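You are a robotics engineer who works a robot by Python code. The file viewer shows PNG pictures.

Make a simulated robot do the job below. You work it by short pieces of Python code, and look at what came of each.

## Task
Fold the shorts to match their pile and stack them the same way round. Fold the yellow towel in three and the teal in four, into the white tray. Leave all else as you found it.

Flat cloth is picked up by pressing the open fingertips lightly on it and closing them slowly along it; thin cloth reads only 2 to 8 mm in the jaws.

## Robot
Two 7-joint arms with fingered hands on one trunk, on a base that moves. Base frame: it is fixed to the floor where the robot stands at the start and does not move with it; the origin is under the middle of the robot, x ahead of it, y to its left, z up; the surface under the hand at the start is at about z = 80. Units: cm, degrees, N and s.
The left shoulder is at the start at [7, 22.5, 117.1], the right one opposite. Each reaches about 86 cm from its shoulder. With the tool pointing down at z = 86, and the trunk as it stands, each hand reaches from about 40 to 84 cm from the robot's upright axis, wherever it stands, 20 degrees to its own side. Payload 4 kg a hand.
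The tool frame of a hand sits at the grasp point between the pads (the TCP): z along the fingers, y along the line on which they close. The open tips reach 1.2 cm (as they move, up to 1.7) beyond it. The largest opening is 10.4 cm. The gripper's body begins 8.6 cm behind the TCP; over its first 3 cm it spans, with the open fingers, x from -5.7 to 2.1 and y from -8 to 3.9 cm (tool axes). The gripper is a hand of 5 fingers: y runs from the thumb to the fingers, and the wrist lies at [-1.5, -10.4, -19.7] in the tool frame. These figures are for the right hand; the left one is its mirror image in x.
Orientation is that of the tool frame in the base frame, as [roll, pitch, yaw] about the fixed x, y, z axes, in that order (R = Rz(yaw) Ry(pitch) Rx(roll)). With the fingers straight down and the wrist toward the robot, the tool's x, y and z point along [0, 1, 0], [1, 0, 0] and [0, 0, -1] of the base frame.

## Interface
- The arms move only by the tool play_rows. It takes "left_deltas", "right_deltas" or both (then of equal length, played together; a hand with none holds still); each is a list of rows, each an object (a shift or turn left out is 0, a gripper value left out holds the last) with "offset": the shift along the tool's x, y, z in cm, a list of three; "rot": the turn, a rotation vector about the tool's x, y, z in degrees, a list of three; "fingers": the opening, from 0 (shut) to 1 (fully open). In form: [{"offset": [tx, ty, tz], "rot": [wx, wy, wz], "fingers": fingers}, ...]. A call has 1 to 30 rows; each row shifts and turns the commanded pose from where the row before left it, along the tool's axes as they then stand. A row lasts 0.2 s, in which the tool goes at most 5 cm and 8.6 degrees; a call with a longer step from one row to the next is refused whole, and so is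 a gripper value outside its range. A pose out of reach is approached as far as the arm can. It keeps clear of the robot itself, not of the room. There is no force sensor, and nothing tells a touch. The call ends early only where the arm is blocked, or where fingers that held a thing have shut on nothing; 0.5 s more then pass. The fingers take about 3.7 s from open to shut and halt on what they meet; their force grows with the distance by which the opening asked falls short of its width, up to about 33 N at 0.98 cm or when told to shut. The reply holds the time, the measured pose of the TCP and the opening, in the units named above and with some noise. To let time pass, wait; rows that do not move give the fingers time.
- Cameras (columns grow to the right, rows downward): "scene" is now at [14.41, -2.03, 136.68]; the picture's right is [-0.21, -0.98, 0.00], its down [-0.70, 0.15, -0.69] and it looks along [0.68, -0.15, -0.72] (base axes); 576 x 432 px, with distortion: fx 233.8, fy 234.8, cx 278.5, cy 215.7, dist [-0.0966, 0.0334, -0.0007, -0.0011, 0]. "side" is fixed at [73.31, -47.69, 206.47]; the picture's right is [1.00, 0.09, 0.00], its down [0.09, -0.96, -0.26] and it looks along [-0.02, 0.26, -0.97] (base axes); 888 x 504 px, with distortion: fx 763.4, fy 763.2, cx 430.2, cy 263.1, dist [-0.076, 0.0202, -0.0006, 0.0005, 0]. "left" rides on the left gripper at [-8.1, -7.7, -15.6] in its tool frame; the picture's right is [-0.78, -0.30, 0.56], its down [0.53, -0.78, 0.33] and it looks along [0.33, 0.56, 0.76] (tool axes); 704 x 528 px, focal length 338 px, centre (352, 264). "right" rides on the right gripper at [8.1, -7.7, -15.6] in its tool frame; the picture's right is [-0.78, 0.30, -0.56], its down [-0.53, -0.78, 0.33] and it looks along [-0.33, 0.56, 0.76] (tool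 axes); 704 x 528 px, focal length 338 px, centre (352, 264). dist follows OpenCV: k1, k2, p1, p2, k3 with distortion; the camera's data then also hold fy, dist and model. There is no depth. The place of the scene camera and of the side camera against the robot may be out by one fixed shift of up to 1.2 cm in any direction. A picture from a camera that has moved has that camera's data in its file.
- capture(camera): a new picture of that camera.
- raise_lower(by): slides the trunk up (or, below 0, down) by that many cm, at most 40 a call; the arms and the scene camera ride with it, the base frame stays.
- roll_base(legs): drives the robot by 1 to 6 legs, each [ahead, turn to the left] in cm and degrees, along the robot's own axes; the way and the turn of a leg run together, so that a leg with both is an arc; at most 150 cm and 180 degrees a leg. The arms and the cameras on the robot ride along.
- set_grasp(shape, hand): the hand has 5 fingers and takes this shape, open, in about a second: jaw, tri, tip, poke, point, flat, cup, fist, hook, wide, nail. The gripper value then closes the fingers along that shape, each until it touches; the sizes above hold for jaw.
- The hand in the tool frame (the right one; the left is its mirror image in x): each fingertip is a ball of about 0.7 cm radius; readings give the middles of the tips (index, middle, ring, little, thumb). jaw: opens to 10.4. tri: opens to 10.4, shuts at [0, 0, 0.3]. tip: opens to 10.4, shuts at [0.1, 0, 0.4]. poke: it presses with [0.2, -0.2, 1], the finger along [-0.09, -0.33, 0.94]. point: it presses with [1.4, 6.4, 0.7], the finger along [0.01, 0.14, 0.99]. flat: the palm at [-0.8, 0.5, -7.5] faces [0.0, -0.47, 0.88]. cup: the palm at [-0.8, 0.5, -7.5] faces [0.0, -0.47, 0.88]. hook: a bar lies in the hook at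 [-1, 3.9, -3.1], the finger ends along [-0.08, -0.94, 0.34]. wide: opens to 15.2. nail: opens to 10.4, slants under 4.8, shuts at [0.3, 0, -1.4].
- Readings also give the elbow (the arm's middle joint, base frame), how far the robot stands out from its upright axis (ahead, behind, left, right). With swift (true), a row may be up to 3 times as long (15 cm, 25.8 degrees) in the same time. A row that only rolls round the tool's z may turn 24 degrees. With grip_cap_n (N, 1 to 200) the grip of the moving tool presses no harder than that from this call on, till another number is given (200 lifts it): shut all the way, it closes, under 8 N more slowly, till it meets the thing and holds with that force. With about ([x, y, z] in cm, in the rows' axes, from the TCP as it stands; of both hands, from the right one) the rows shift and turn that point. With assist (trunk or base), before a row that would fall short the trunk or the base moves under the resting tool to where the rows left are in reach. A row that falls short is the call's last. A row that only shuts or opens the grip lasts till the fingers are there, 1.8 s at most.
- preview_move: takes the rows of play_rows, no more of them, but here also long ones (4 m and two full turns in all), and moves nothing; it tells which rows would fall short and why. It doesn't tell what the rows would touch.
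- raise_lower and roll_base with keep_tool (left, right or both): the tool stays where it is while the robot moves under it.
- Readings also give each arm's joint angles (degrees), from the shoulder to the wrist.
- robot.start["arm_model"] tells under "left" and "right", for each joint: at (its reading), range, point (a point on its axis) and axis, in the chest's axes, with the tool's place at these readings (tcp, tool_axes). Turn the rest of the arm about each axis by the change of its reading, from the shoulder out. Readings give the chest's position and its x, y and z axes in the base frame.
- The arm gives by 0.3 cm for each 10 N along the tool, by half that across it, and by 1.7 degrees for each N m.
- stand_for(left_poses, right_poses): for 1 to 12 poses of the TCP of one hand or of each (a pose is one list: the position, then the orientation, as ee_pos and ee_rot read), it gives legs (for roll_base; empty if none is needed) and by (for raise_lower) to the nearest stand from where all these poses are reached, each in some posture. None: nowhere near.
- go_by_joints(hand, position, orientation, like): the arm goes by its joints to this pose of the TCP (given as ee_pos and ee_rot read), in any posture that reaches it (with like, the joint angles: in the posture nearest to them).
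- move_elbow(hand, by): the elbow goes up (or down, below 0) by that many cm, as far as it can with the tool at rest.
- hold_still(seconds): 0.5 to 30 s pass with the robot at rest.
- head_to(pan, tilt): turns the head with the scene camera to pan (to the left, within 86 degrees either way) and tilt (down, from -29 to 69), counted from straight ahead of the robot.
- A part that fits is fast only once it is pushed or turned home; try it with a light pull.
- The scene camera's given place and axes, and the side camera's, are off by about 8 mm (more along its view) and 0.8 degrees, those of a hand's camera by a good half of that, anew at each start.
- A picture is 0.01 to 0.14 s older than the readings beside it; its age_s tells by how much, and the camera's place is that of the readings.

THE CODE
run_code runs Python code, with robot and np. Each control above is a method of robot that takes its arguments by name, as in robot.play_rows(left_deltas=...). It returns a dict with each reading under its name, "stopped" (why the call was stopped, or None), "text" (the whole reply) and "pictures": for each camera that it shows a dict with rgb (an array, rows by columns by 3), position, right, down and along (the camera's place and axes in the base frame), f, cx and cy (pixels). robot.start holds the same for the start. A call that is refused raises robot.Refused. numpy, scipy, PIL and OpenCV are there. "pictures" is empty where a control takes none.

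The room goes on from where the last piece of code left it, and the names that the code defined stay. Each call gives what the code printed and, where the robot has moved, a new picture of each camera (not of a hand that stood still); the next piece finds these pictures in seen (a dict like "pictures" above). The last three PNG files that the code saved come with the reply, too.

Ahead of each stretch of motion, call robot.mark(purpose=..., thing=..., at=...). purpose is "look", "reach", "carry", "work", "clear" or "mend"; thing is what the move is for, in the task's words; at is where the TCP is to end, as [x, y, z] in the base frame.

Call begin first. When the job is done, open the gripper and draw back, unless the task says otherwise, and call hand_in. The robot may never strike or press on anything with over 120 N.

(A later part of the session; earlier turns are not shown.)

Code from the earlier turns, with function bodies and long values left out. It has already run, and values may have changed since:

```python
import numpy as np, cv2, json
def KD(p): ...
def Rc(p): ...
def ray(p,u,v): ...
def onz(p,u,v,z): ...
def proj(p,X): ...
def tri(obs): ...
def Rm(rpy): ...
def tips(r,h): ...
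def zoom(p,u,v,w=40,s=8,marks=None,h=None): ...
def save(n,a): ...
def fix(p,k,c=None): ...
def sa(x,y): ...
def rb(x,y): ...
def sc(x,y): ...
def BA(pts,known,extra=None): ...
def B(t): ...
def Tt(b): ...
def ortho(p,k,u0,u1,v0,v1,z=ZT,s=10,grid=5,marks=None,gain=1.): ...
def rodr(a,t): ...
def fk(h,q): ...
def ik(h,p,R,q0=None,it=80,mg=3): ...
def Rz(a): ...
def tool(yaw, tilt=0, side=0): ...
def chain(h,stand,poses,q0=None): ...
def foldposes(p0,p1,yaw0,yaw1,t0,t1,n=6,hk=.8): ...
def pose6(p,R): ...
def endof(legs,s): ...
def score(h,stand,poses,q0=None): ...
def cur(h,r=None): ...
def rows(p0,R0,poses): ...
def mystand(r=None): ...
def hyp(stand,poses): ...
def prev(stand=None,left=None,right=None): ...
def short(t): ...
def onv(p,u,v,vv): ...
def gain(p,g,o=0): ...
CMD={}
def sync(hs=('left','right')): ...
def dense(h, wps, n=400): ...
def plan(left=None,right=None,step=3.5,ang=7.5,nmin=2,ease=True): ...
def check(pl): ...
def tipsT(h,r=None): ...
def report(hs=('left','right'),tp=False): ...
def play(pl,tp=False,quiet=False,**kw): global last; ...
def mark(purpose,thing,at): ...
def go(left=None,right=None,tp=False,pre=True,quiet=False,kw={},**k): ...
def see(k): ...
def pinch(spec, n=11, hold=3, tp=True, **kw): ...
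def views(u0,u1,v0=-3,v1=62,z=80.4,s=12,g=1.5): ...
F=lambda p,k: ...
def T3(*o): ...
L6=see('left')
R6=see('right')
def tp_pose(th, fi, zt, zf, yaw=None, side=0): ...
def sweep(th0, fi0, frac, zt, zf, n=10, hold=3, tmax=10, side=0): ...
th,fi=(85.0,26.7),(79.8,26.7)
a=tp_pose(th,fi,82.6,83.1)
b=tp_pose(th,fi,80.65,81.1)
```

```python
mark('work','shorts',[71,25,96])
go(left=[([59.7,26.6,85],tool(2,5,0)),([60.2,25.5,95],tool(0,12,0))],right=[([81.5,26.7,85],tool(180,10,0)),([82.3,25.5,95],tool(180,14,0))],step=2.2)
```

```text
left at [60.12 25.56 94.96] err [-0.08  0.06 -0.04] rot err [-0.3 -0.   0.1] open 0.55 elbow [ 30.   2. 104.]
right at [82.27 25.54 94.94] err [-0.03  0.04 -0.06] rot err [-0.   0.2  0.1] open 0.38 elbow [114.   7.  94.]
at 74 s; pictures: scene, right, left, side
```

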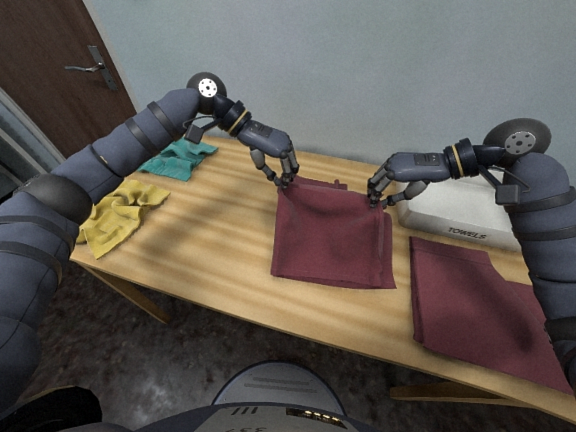

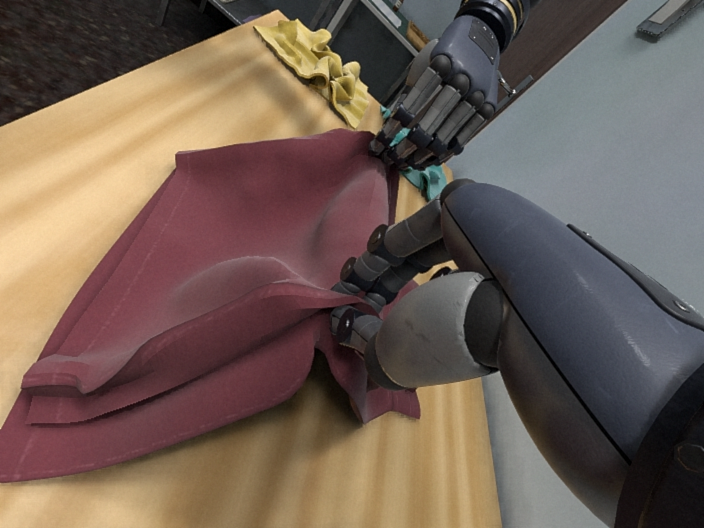

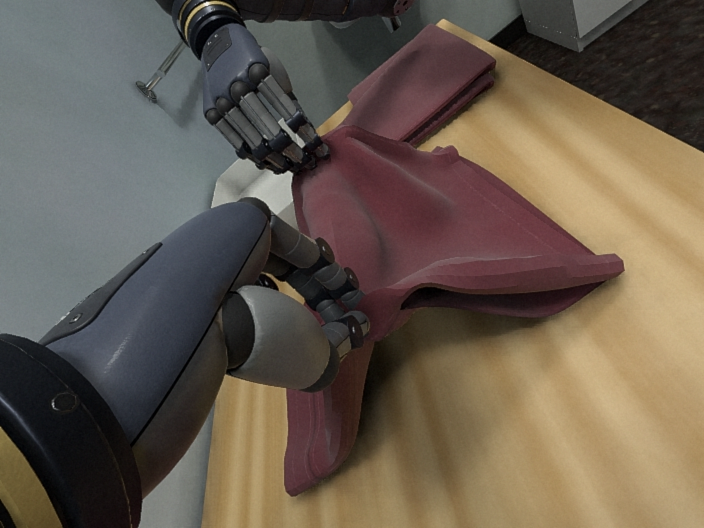

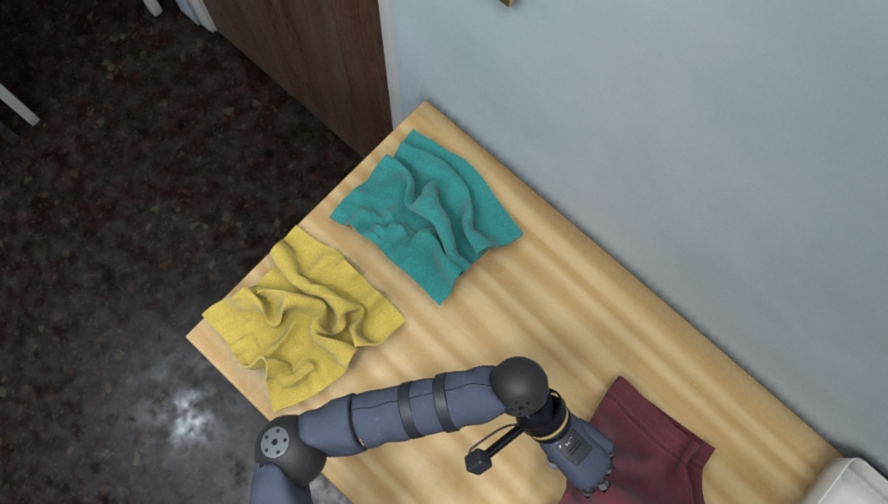

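```python
def rollu(R,a): return rodr(np.array([1.,0,0]),np.radians(a))@R
for hd in(70,76,82):
    st_=(*mystand()[:2],hd,112)
    print(hd,short(prev(st_,left=[([85,26,112],tool(-10,14,0)),([96,27,112],tool(0,14,0)),([96,15,96],rollu(tool(0,16,0),10)),([96,3.5,84.5],rollu(tool(0,18,0),25))],
       right=[([106,22,112],tool(170,14,0)),([118.1,27,112],tool(180,14,0)),([118.1,15,96],rollu(tool(180,16,0),10)),([118.1,3.5,84.5],rollu(tool(180,18,0),25))])))
mark('carry','shorts',[71,25,112])
go(left=[([60.2,24.5,112.5],tool(0,14,0))],right=[([82.3,24.5,112.5],tool(180,14,0))],step=2.8)
```

```text
70 right hand would fall short: row 2 (row 2: joint 6 at its end (1 is at the shoulder); short by 3.8 cm and 3.0 degrees; another posture of the arm reac
76 right hand would fall short: row 2 (row 2: joint 6 at its end (1 is at the shoulder); short by 1.8 cm and 1.0 degrees; another posture of the arm reac
82 every row is in reach
left at [ 60.12  24.49 112.47] err [-0.08 -0.01 -0.03] rot err [-0.3 -0.   0.1] open 0.55 elbow [ 31.   4. 113.]
right at [ 82.28  24.56 112.4 ] err [-0.02  0.06 -0.1 ] rot err [-0.1 -0.   0.1] open 0.38 elbow [111.  14. 104.]
at 77 s; pictures: scene, right, left, side
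```

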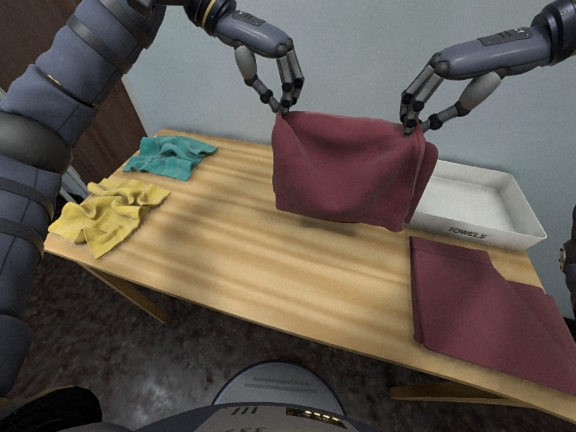

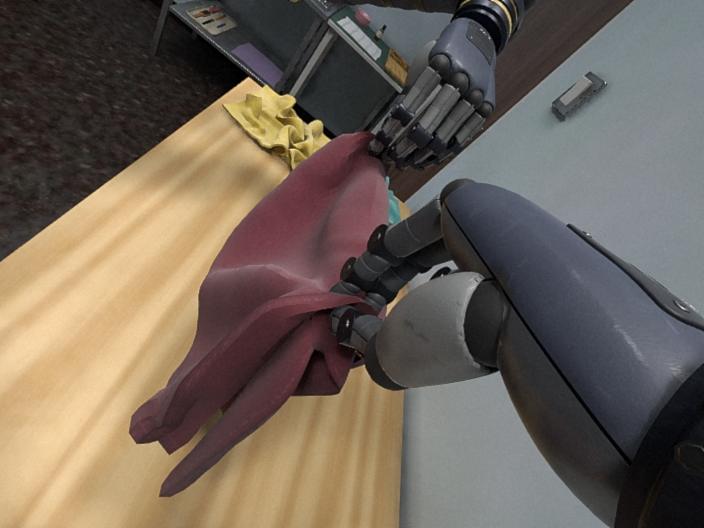

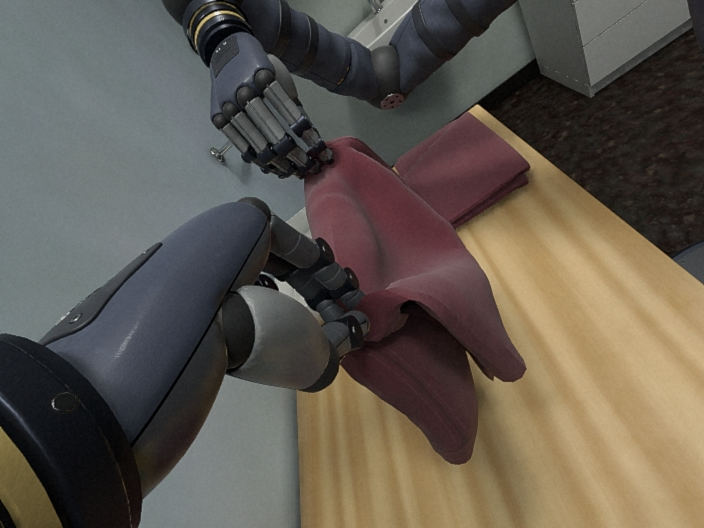

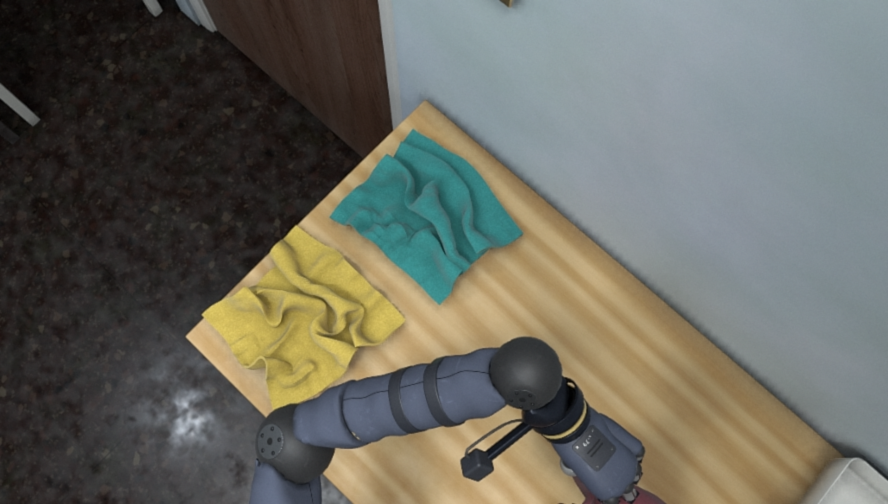

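```python
S7,L7,R7=seen['scene'],seen['left'],seen['right']
print('hem L',T3((S7,'scene',275,207),(L7,'left',522,376)))
print('hem R',T3((S7,'scene',401,230),(R7,'right',135,438)))
print('waist L (z guess)',[Tt(onz(fix(L7,'left'),458,463,z)).round(1) for z in(85,86)])
print('hem R2',[Tt(onz(fix(R7,'right'),163,495,z)).round(1) for z in(90,92)])
save('a.png',zoom(gain(S7,1.8),355,175,100,6,h=80))
mark('carry','shorts',[90,24,112])
last=robot.roll_base(legs=[[0,float(83-mystand()[2])]]);print(last['stopped'],np.round(mystand(),1));sync();report()
```

```text
hem L (array([61.42, 19.82, 93.32]), [0.09, 0.09])
hem R (array([86.5 , 19.87, 94.79]), [0.18, 0.18])
waist L (z guess) [array([59.1, 31.2, 85. ]), array([58.9, 30.8, 86. ])]
hem R2 [array([88.2, 24.5, 90. ]), array([88.5, 24.1, 92. ])]
None [ 74.2 -25.   82.8 111.9]
left at [ 76.72  26.42 112.47] err [0. 0. 0.] rot err [0. 0. 0.] open 0.55 elbow [ 42.  16. 113.]
right at [ 97.73  19.42 112.43] err [0. 0. 0.] rot err [0. 0. 0.] open 0.36 elbow [121.   0. 104.]
at 80 s; pictures: scene, right, left, side, a.png
```

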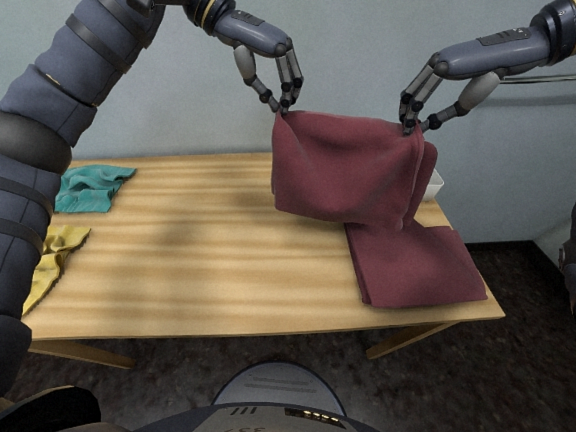

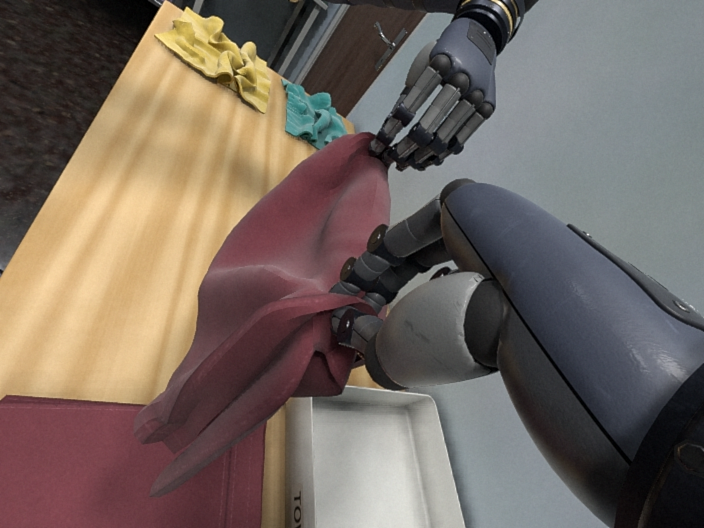

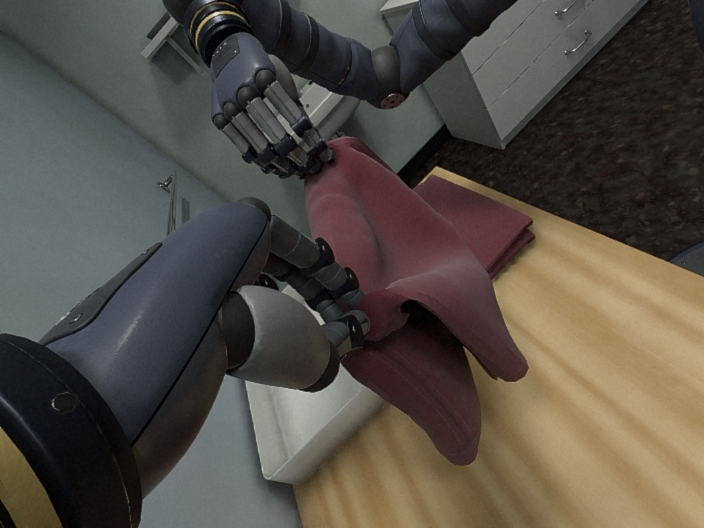

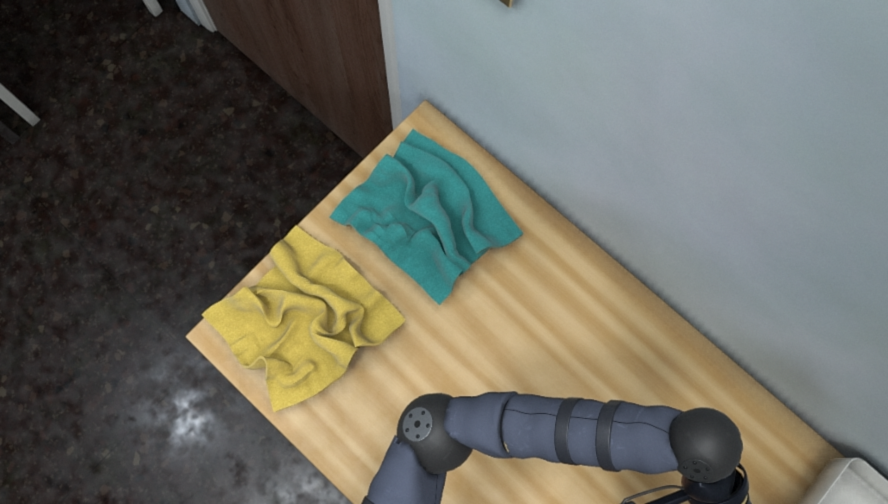

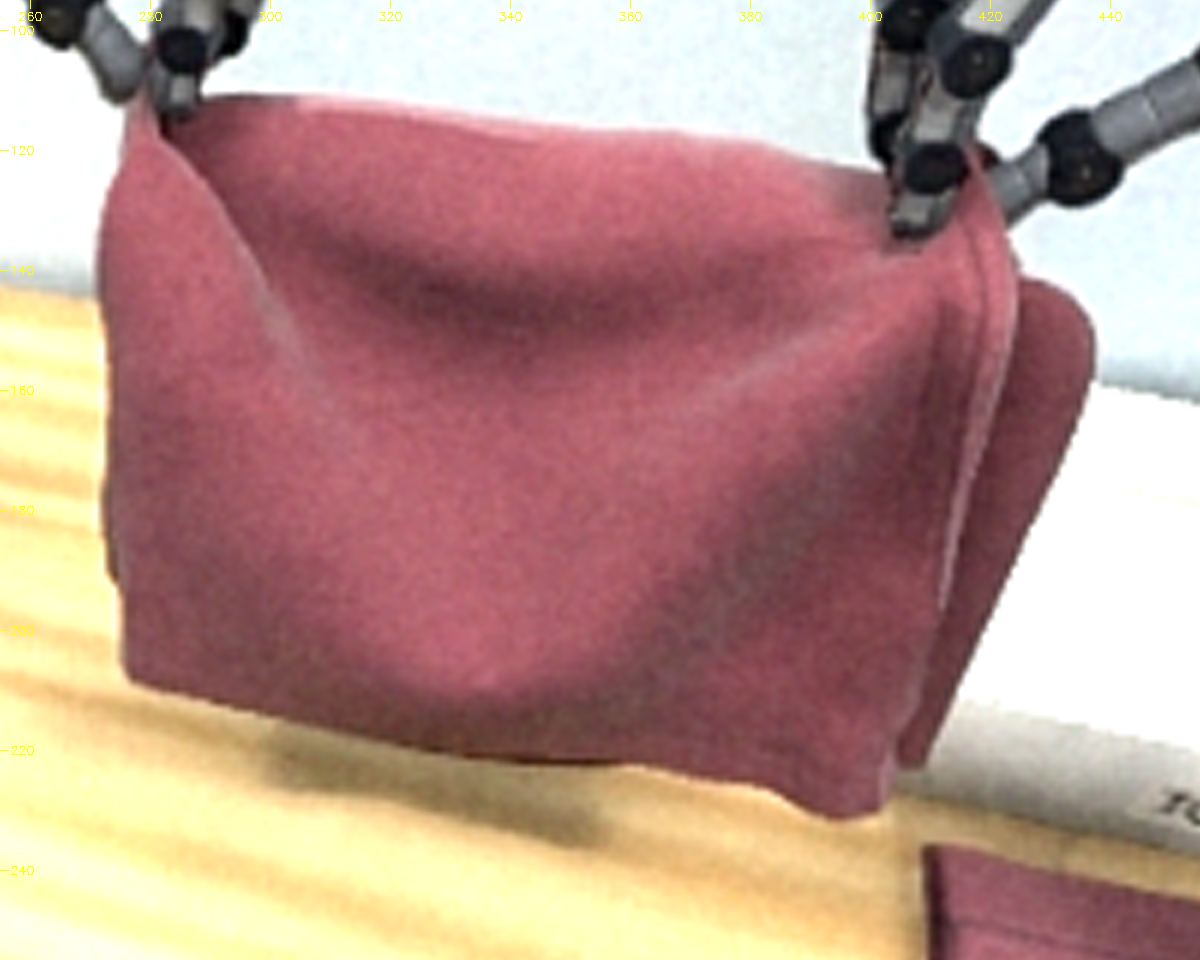

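```python
UL,UR=96.0,118.1
def pair(v,z,roll,t=14): return ([UL,v,z],rollu(tool(0,t,0),roll)),([UR,v,z],rollu(tool(180,t,0),roll))
def gopair(lst,**k):
    ps=[pair(*a) for a in lst];return go(left=[p[0] for p in ps],right=[p[1] for p in ps],**k)
mark('carry','shorts',[107,24,108])
a=pair(23.5,111.5,8);b=pair(23.8,107.5,14)
go(left=[a[0],b[0]],right=[a[1],b[1]],step=2.5)
```

```text
left at [ 95.96  23.83 107.54] err [-0.04  0.03  0.04] rot err [-0. -0. -0.] open 0.55 elbow [ 51.  18. 115.]
right at [118.03  23.82 107.58] err [-0.07  0.02  0.08] rot err [-0.3 -0.3  0.1] open 0.36 elbow [126.  -5. 110.]
at 86 s; pictures: scene, right, left, side
```

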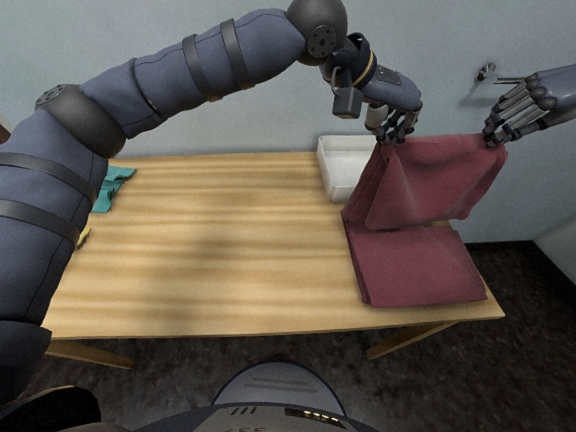

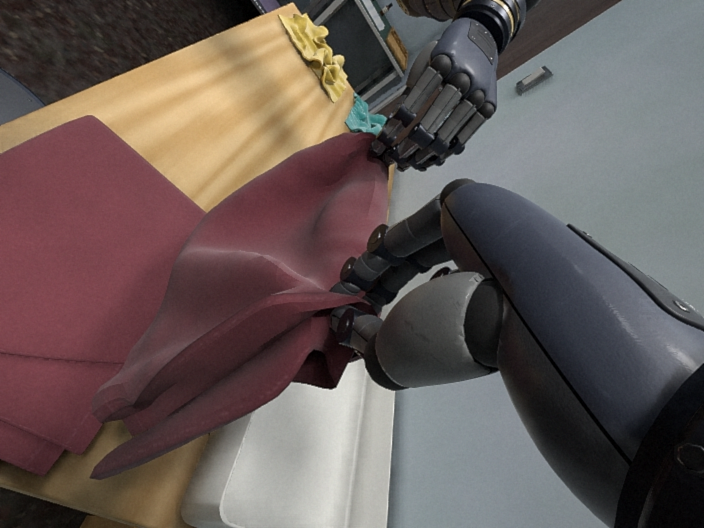

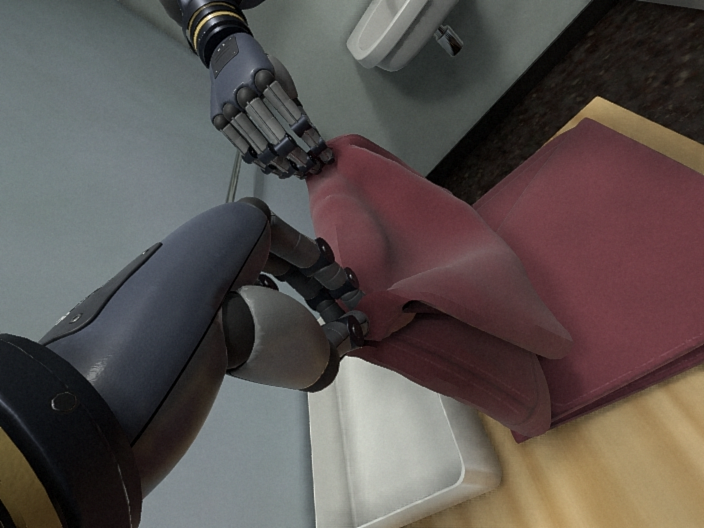

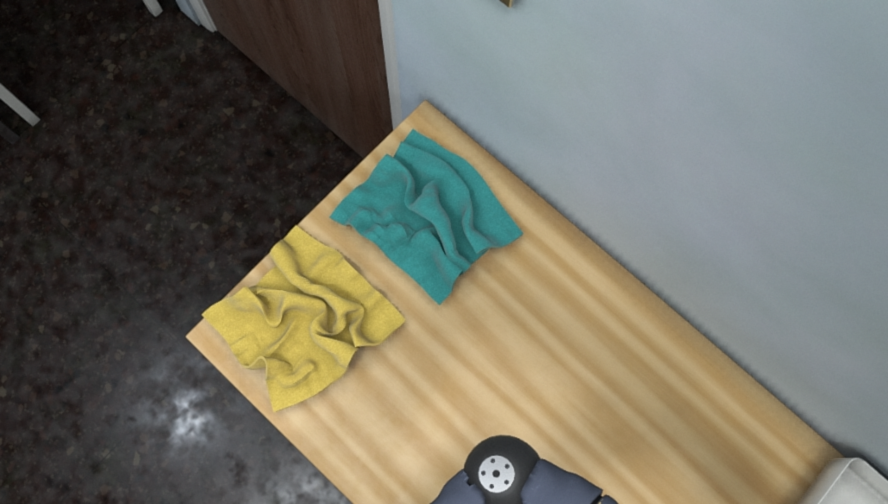

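```python
S7,L7,R7=seen['scene'],seen['left'],seen['right']
print('hem L',T3((S7,'scene',364,227),(L7,'left',571,348)))
print('hem R',T3((S7,'scene',465,218),(R7,'right',93,411)))
print('waist L',T3((S7,'scene',342.5,217),(L7,'left',545,430)))
save('a.png',np.hstack([zoom(gain(S7,2),420,190,95,4,h=90),zoom(gain(L7,2),480,350,120,3)]))
mark('carry','shorts',[107,27,103])
gopair([(27,103,16)],step=1.8)
```

```text
hem L (array([96.85, 19.3 , 88.07]), [0.32, 0.32])
hem R (array([121.7 ,  20.13,  89.01]), [0.11, 0.11])
waist L (array([94.23, 26.58, 82.71]), [0.0, 0.0])
left at [ 95.96  27.01 103.11] err [-0.04  0.01  0.11] rot err [-0.1 -0.   0.1] open 0.55 elbow [ 51.  18. 112.]
right at [117.99  27.01 103.05] err [-0.11  0.01  0.05] rot err [-0.3 -0.2  0.2] open 0.36 elbow [125.  -4. 108.]
at 88 s; pictures: scene, right, left, side, a.png
```

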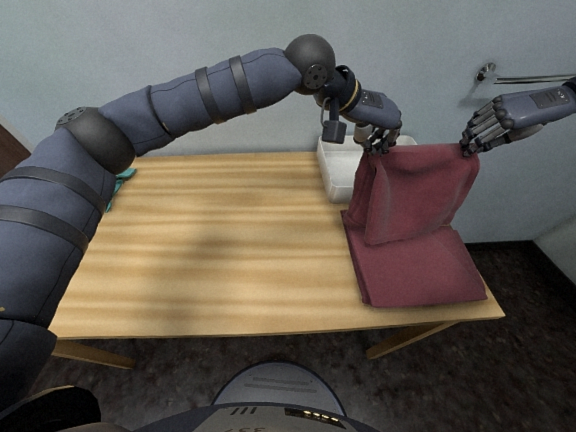

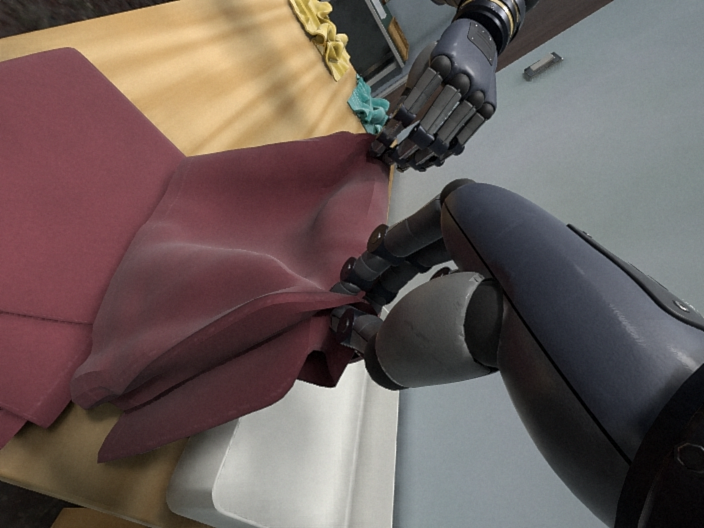

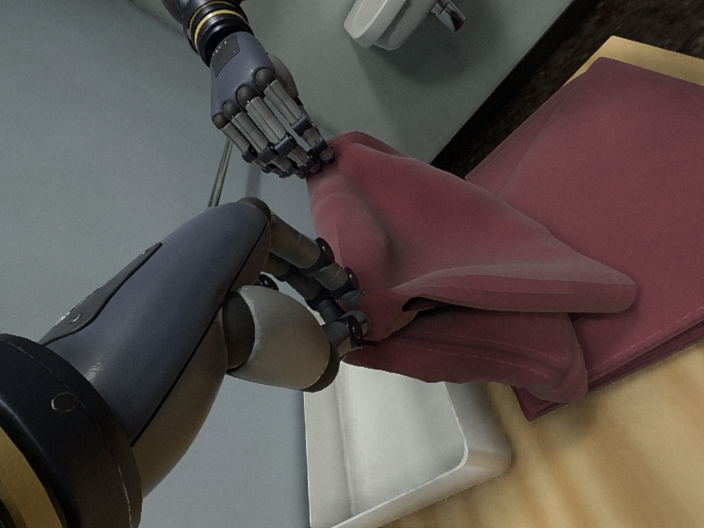

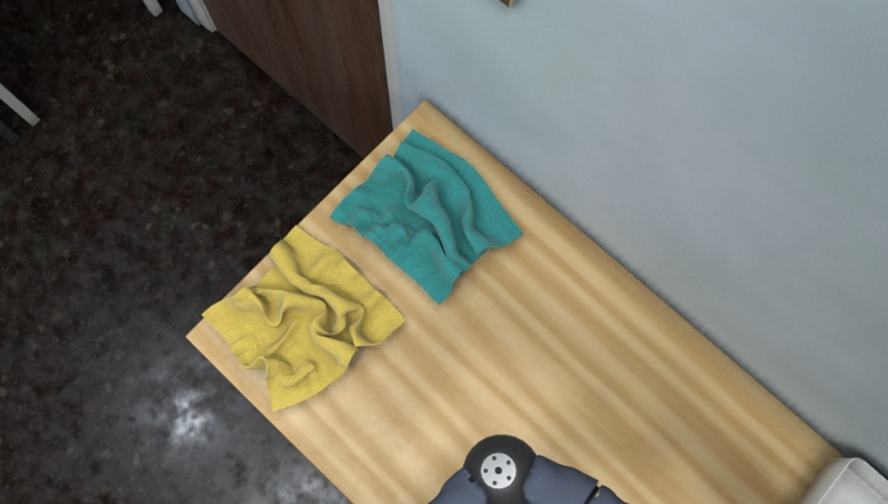

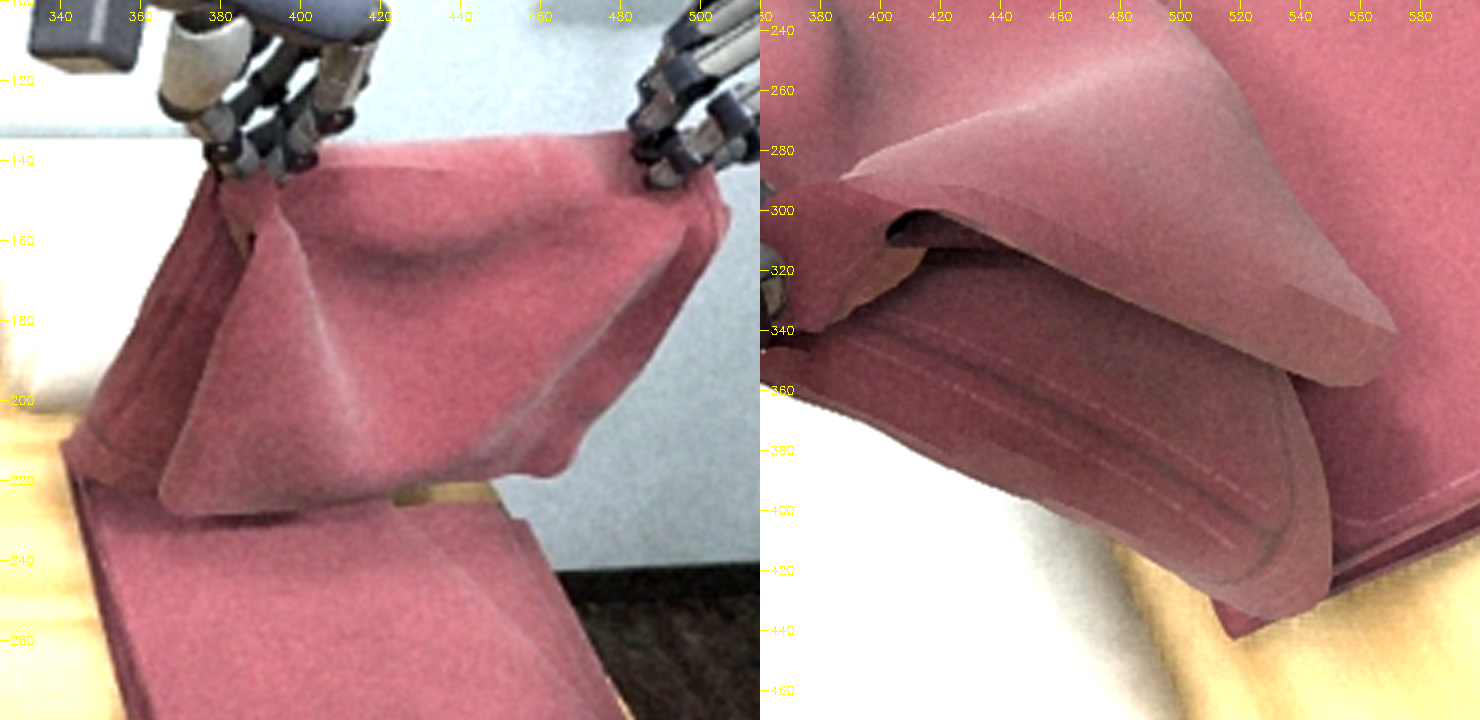

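```python
S7,L7,R7=see('scene'),see('left'),see('right')
print('hem L',T3((S7,'scene',364.5,243),(L7,'left',634,300)))
save('a.png',zoom(gain(L7,2.3),500,340,150,5,h=110))
save('b.png',np.hstack([zoom(gain(S7,2),410,200,80,5,h=70),zoom(gain(R7,2.3),220,350,175,2)[:700]]))
for px in[(587,385),(570,402),(512,385),(440,381)]: print(px,[Tt(onz(fix(L7,'left'),*px,z)).round(1) for z in(82.5,85,88)])
```

```text
hem L (array([97.35, 17.36, 84.33]), [0.15, 0.15])
(587, 385) [array([94.6, 24. , 82.5]), array([93.8, 23.3, 85. ]), array([92.8, 22.5, 88. ])]
(570, 402) [array([94.1, 25.9, 82.5]), array([93.3, 25. , 85. ]), array([92.4, 24.1, 88. ])]
(512, 385) [array([97.5, 29.5, 82.5]), array([96.4, 28.4, 85. ]), array([95.2, 27.1, 88. ])]
(440, 381) [array([101.7,  36.9,  82.5]), array([100.3,  35.2,  85. ]), array([98.7, 33.2, 88. ])]
at 88 s; pictures: a.png, b.png
```

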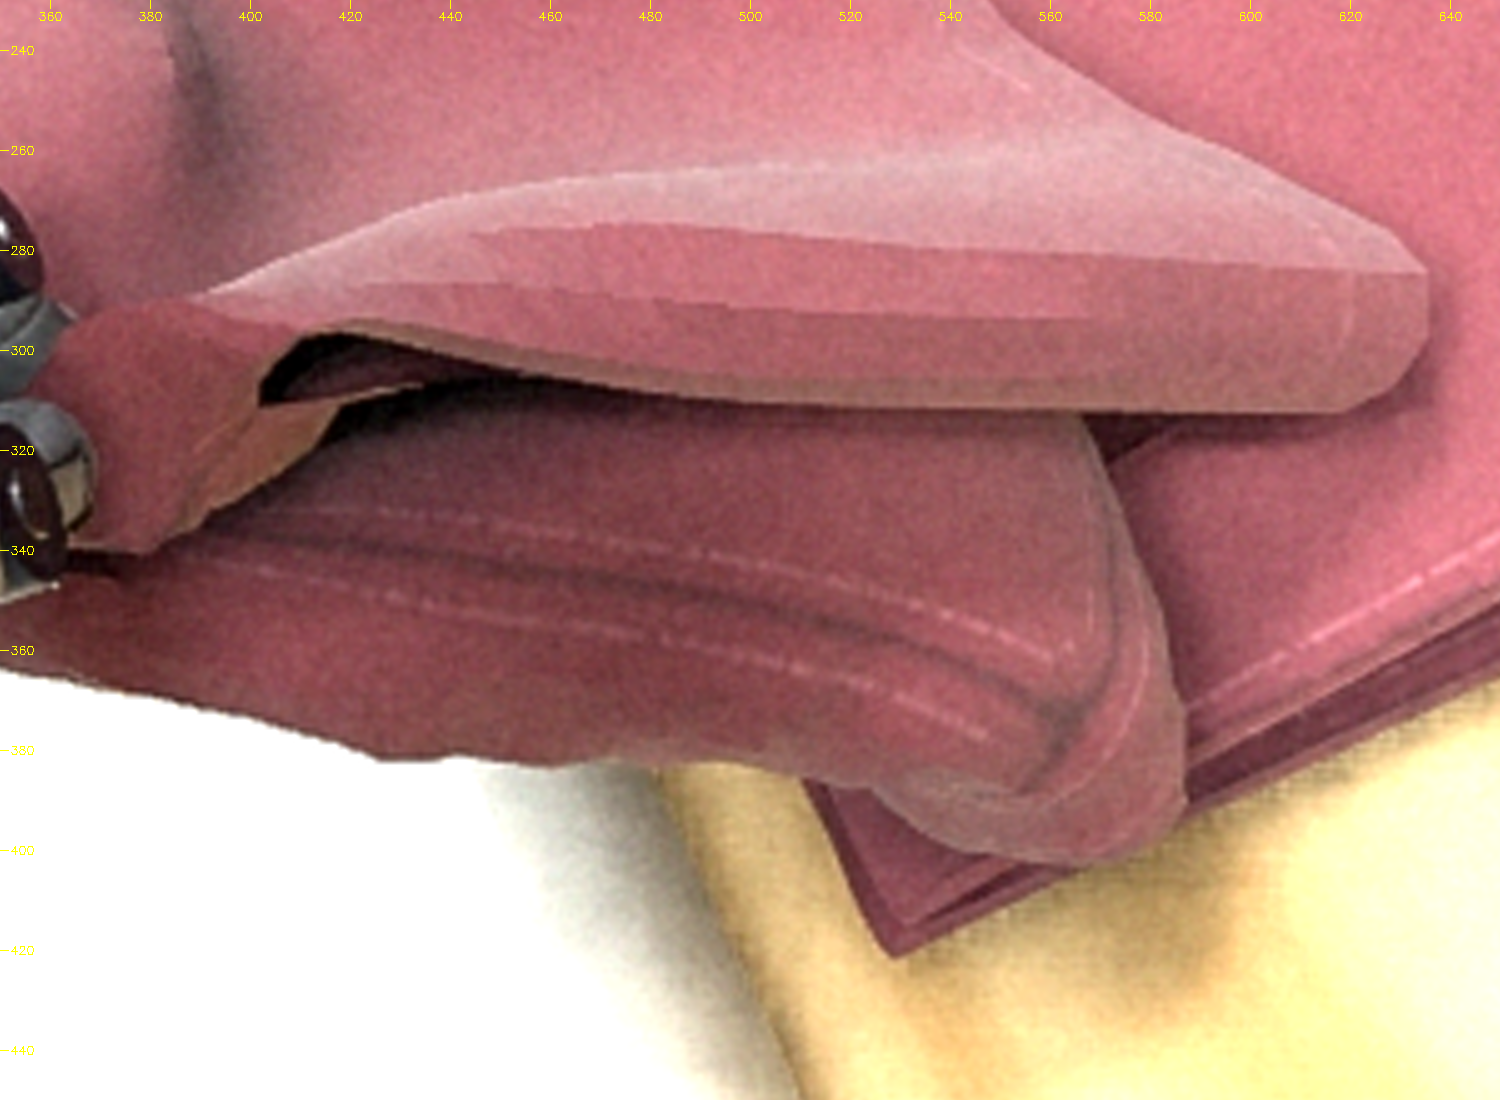

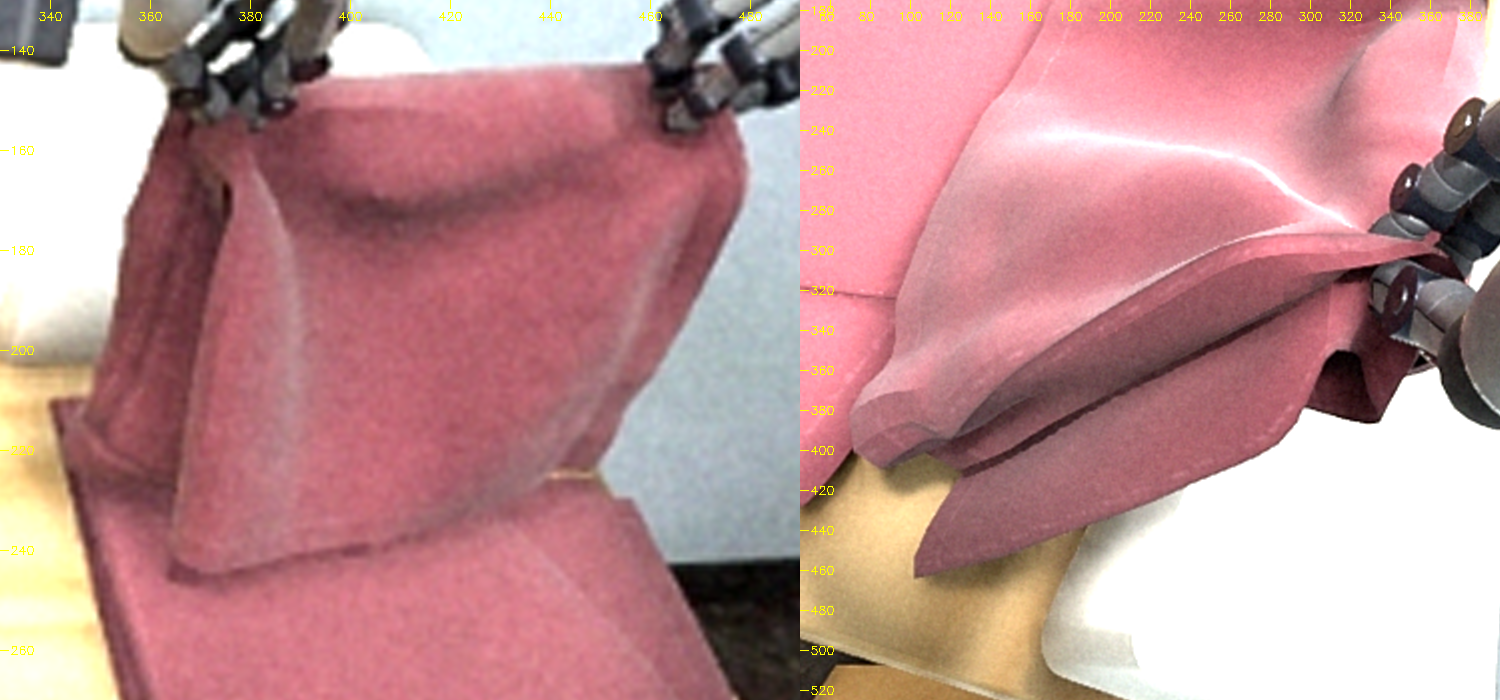

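```python
mark('mend','shorts',[107,30,106])
ok=gopair([(28,111,14),(33,116.5,14),(37,114,16),(30,107,18)],step=2.5)
```

```text
NOT RUN right hand would fall short: row 7, 8, 9 (row 7: joint 6 at its end (1 is at the shoulder); short by 0.9 cm and 0.0 degrees; another posture of the ar
at 88 s; pictures: scene, side
```

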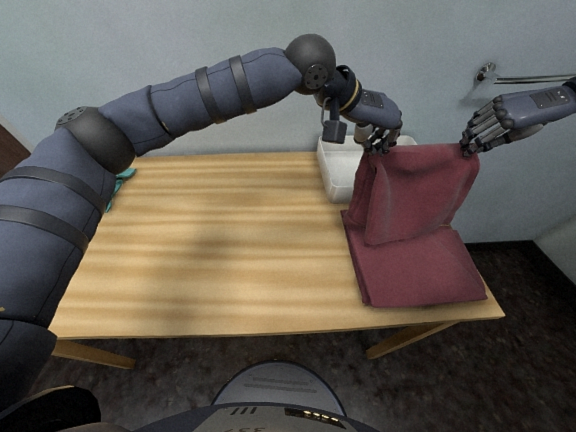

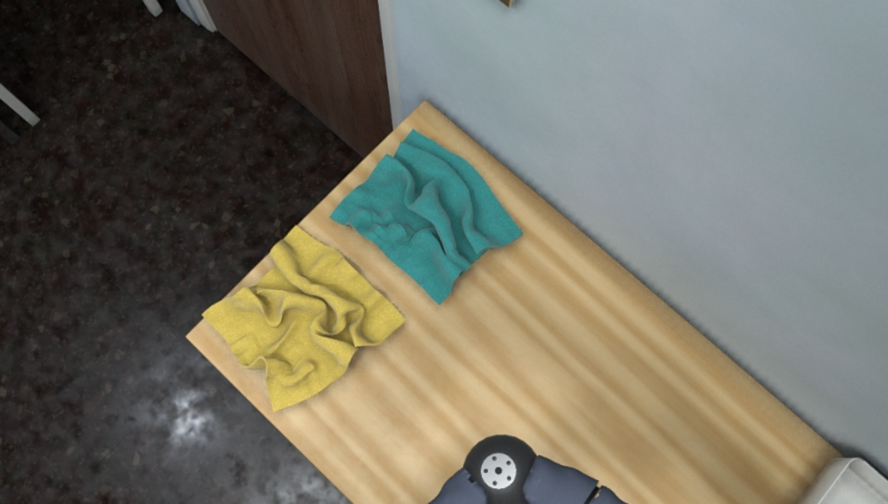

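```python
for lst in([(28,111,22,12),(33,116.5,26,10),(37,114,26,10),(30,107,24,12)],[(28,111,24,10),(33,116.5,32,6),(37,114,32,6),(30,107,28,10)]):
    ps=[pair(*a) for a in lst]
    c=check(plan([p[0] for p in ps],[p[1] for p in ps],step=2.5));print(c)
    if 'short' not in c:
        mark('mend','shorts',[107,30,107]);gopair(lst,step=2.5);break
```

```text
right hand would fall short: row 9, 10 (row 9: the arm is stretched; short by 0.3 cm and 0.0 degrees; another posture of the arm reaches the last pose
every row is in reach
left at [ 95.91  30.03 107.03] err [-0.09  0.03  0.03] rot err [0.1 0.  0.4] open 0.55 elbow [ 52.  17. 116.]
right at [118.    29.97 107.1 ] err [-0.1  -0.03  0.1 ] rot err [ 0.3 -0.2  0.2] open 0.36 elbow [126.  -4. 109.]
at 92 s; pictures: scene, right, left, side
```

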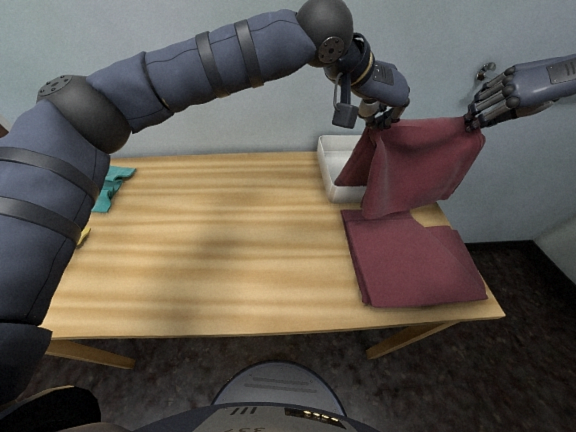

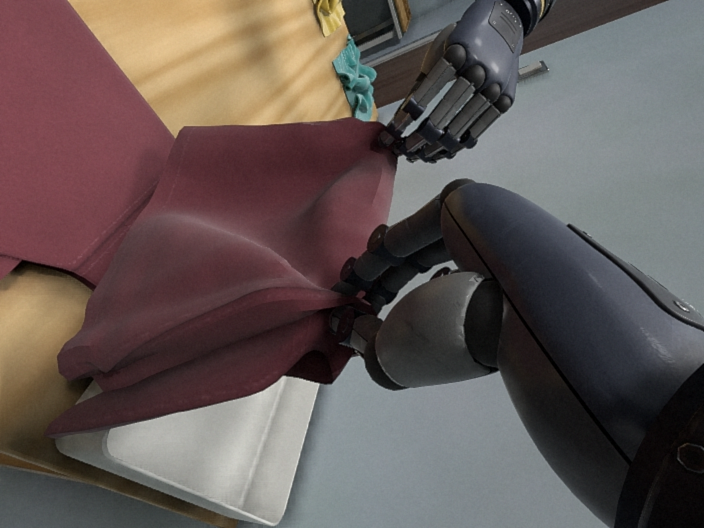

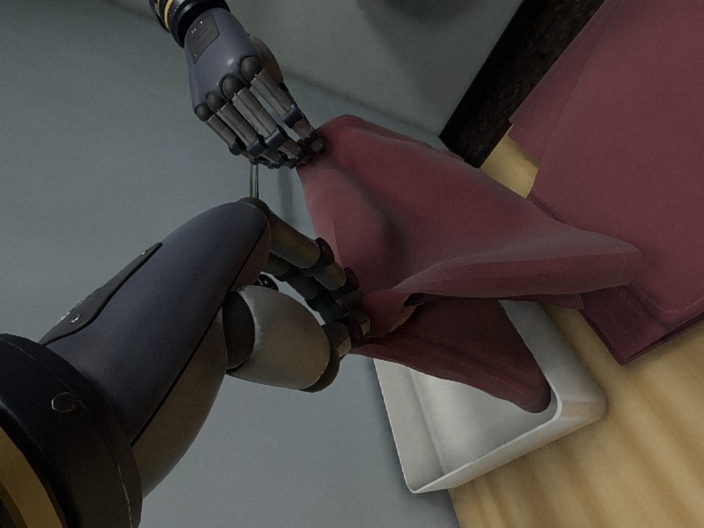

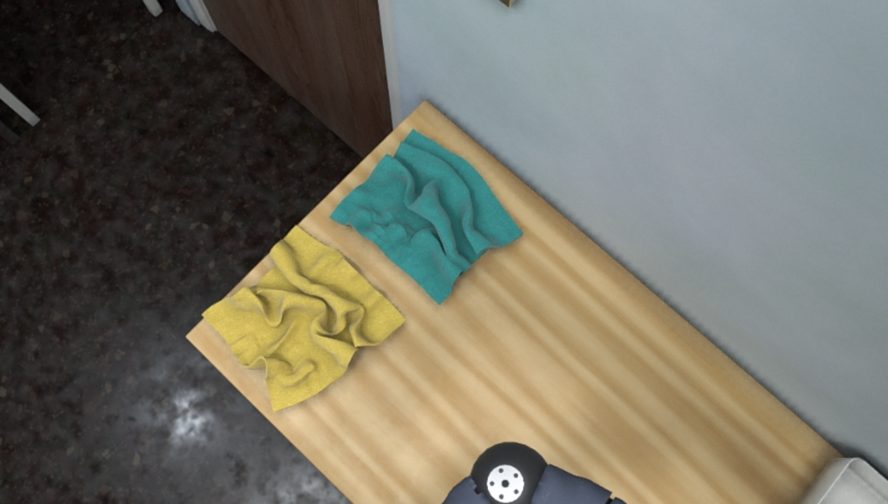

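```python
S7,L7,R7=seen['scene'],seen['left'],seen['right']
print('hem L',T3((S7,'scene',363,215),(L7,'left',641,265)))
mark('carry','shorts',[107,26,102])
gopair([(26,102,30,10)],step=1.8)
S7,L7,R7=see('scene'),see('left'),see('right')
save('a.png',np.hstack([zoom(gain(S7,2),405,195,85,4,h=80),zoom(gain(L7,2.3),540,330,160,2)]))
```

```text
hem L (array([96.98, 22.18, 88.77]), [0.15, 0.15])
left at [ 95.94  25.98 102.07] err [-0.06 -0.02  0.07] rot err [-0.2 -0.   0.2] open 0.55 elbow [ 51.  18. 114.]
right at [117.94  25.99 102.1 ] err [-0.16 -0.01  0.1 ] rot err [-0.3  0.1  0.1] open 0.36 elbow [128. -10. 106.]
at 96 s; pictures: scene, right, left, side, a.png
```

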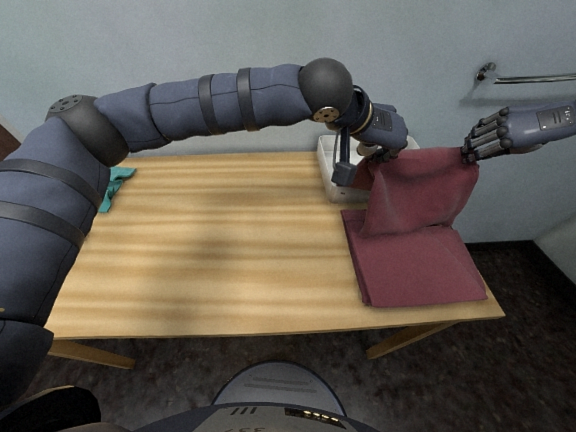

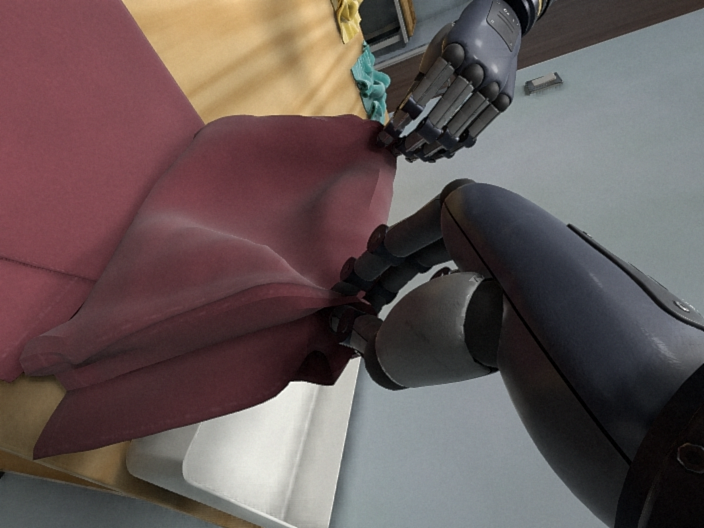

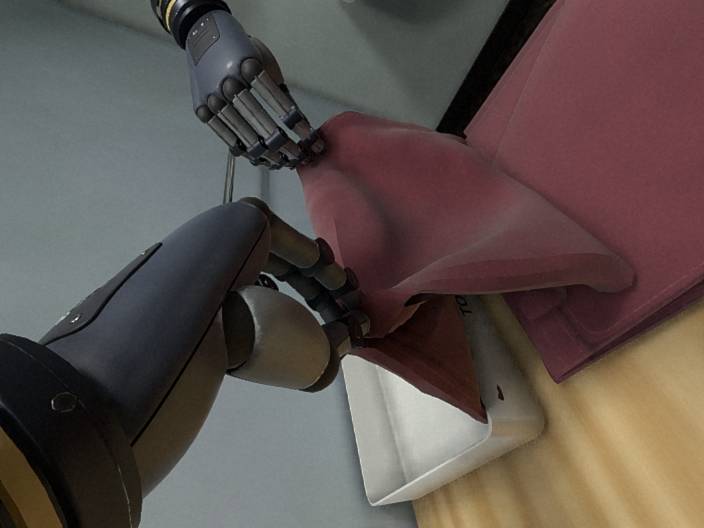

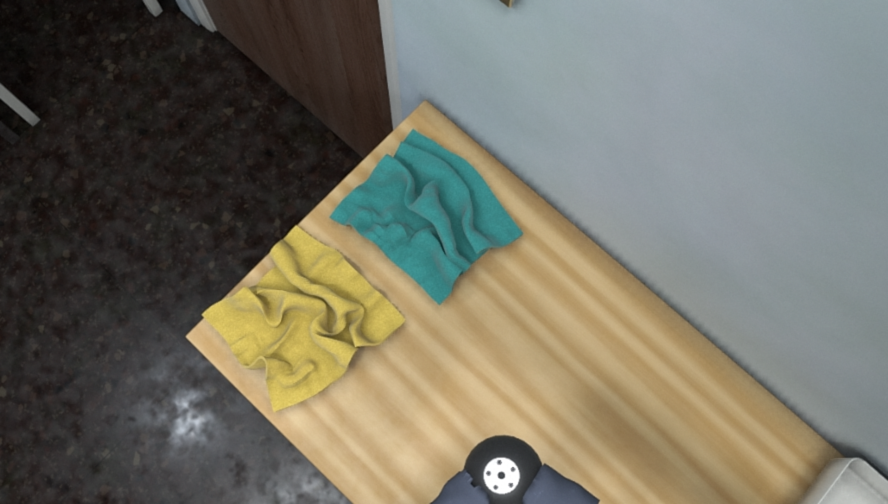

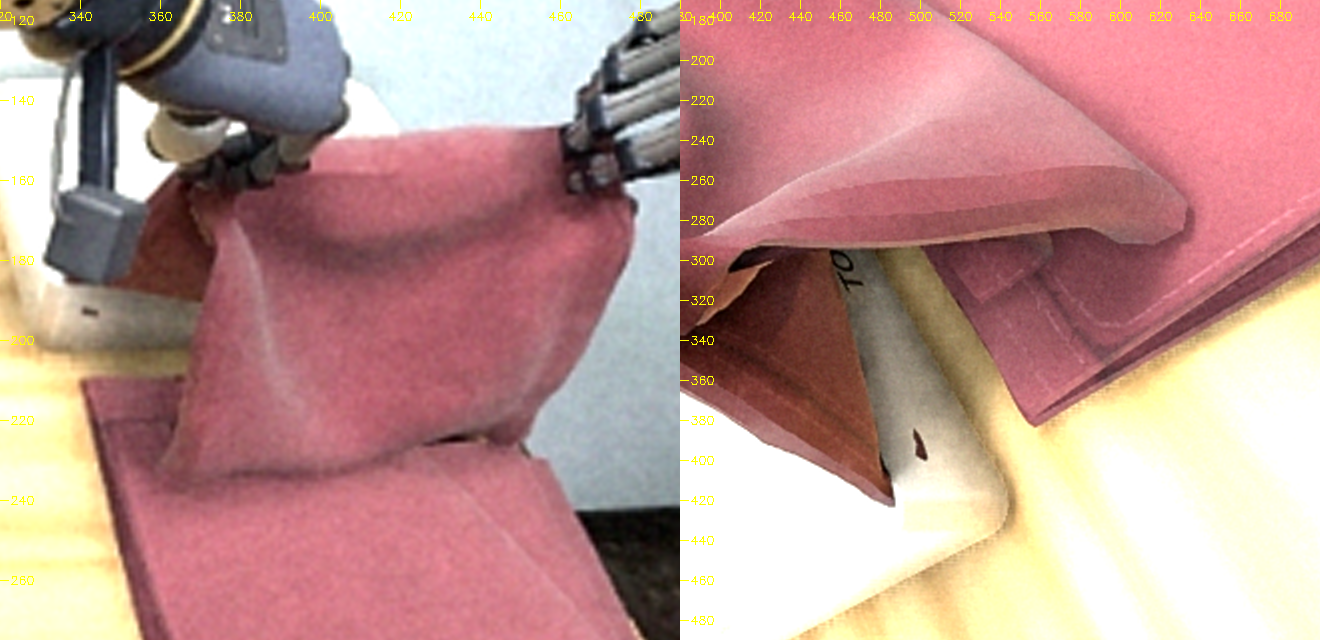

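```python
mark('carry','shorts',[107,10,95.5])
gopair([(20,101.6,30,11),(14.5,99.2,31,12),(10,95.3,32,13)],step=1.6)
S7,L7,R7=see('scene'),see('left'),see('right')
save('a.png',np.hstack([zoom(gain(S7,2),415,215,100,4,h=90),zoom(gain(L7,2.3),480,330,180,2)]))
```

```text
left at [95.91 10.01 95.31] err [-0.09  0.01  0.01] rot err [ 0.  -0.1  0.1] open 0.55 elbow [ 54.  18. 109.]
right at [118.03   9.96  95.39] err [-0.07 -0.04  0.09] rot err [-0.2 -0.3 -0.1] open 0.36 elbow [129. -28. 117.]
at 99 s; pictures: scene, right, left, side, a.png
```

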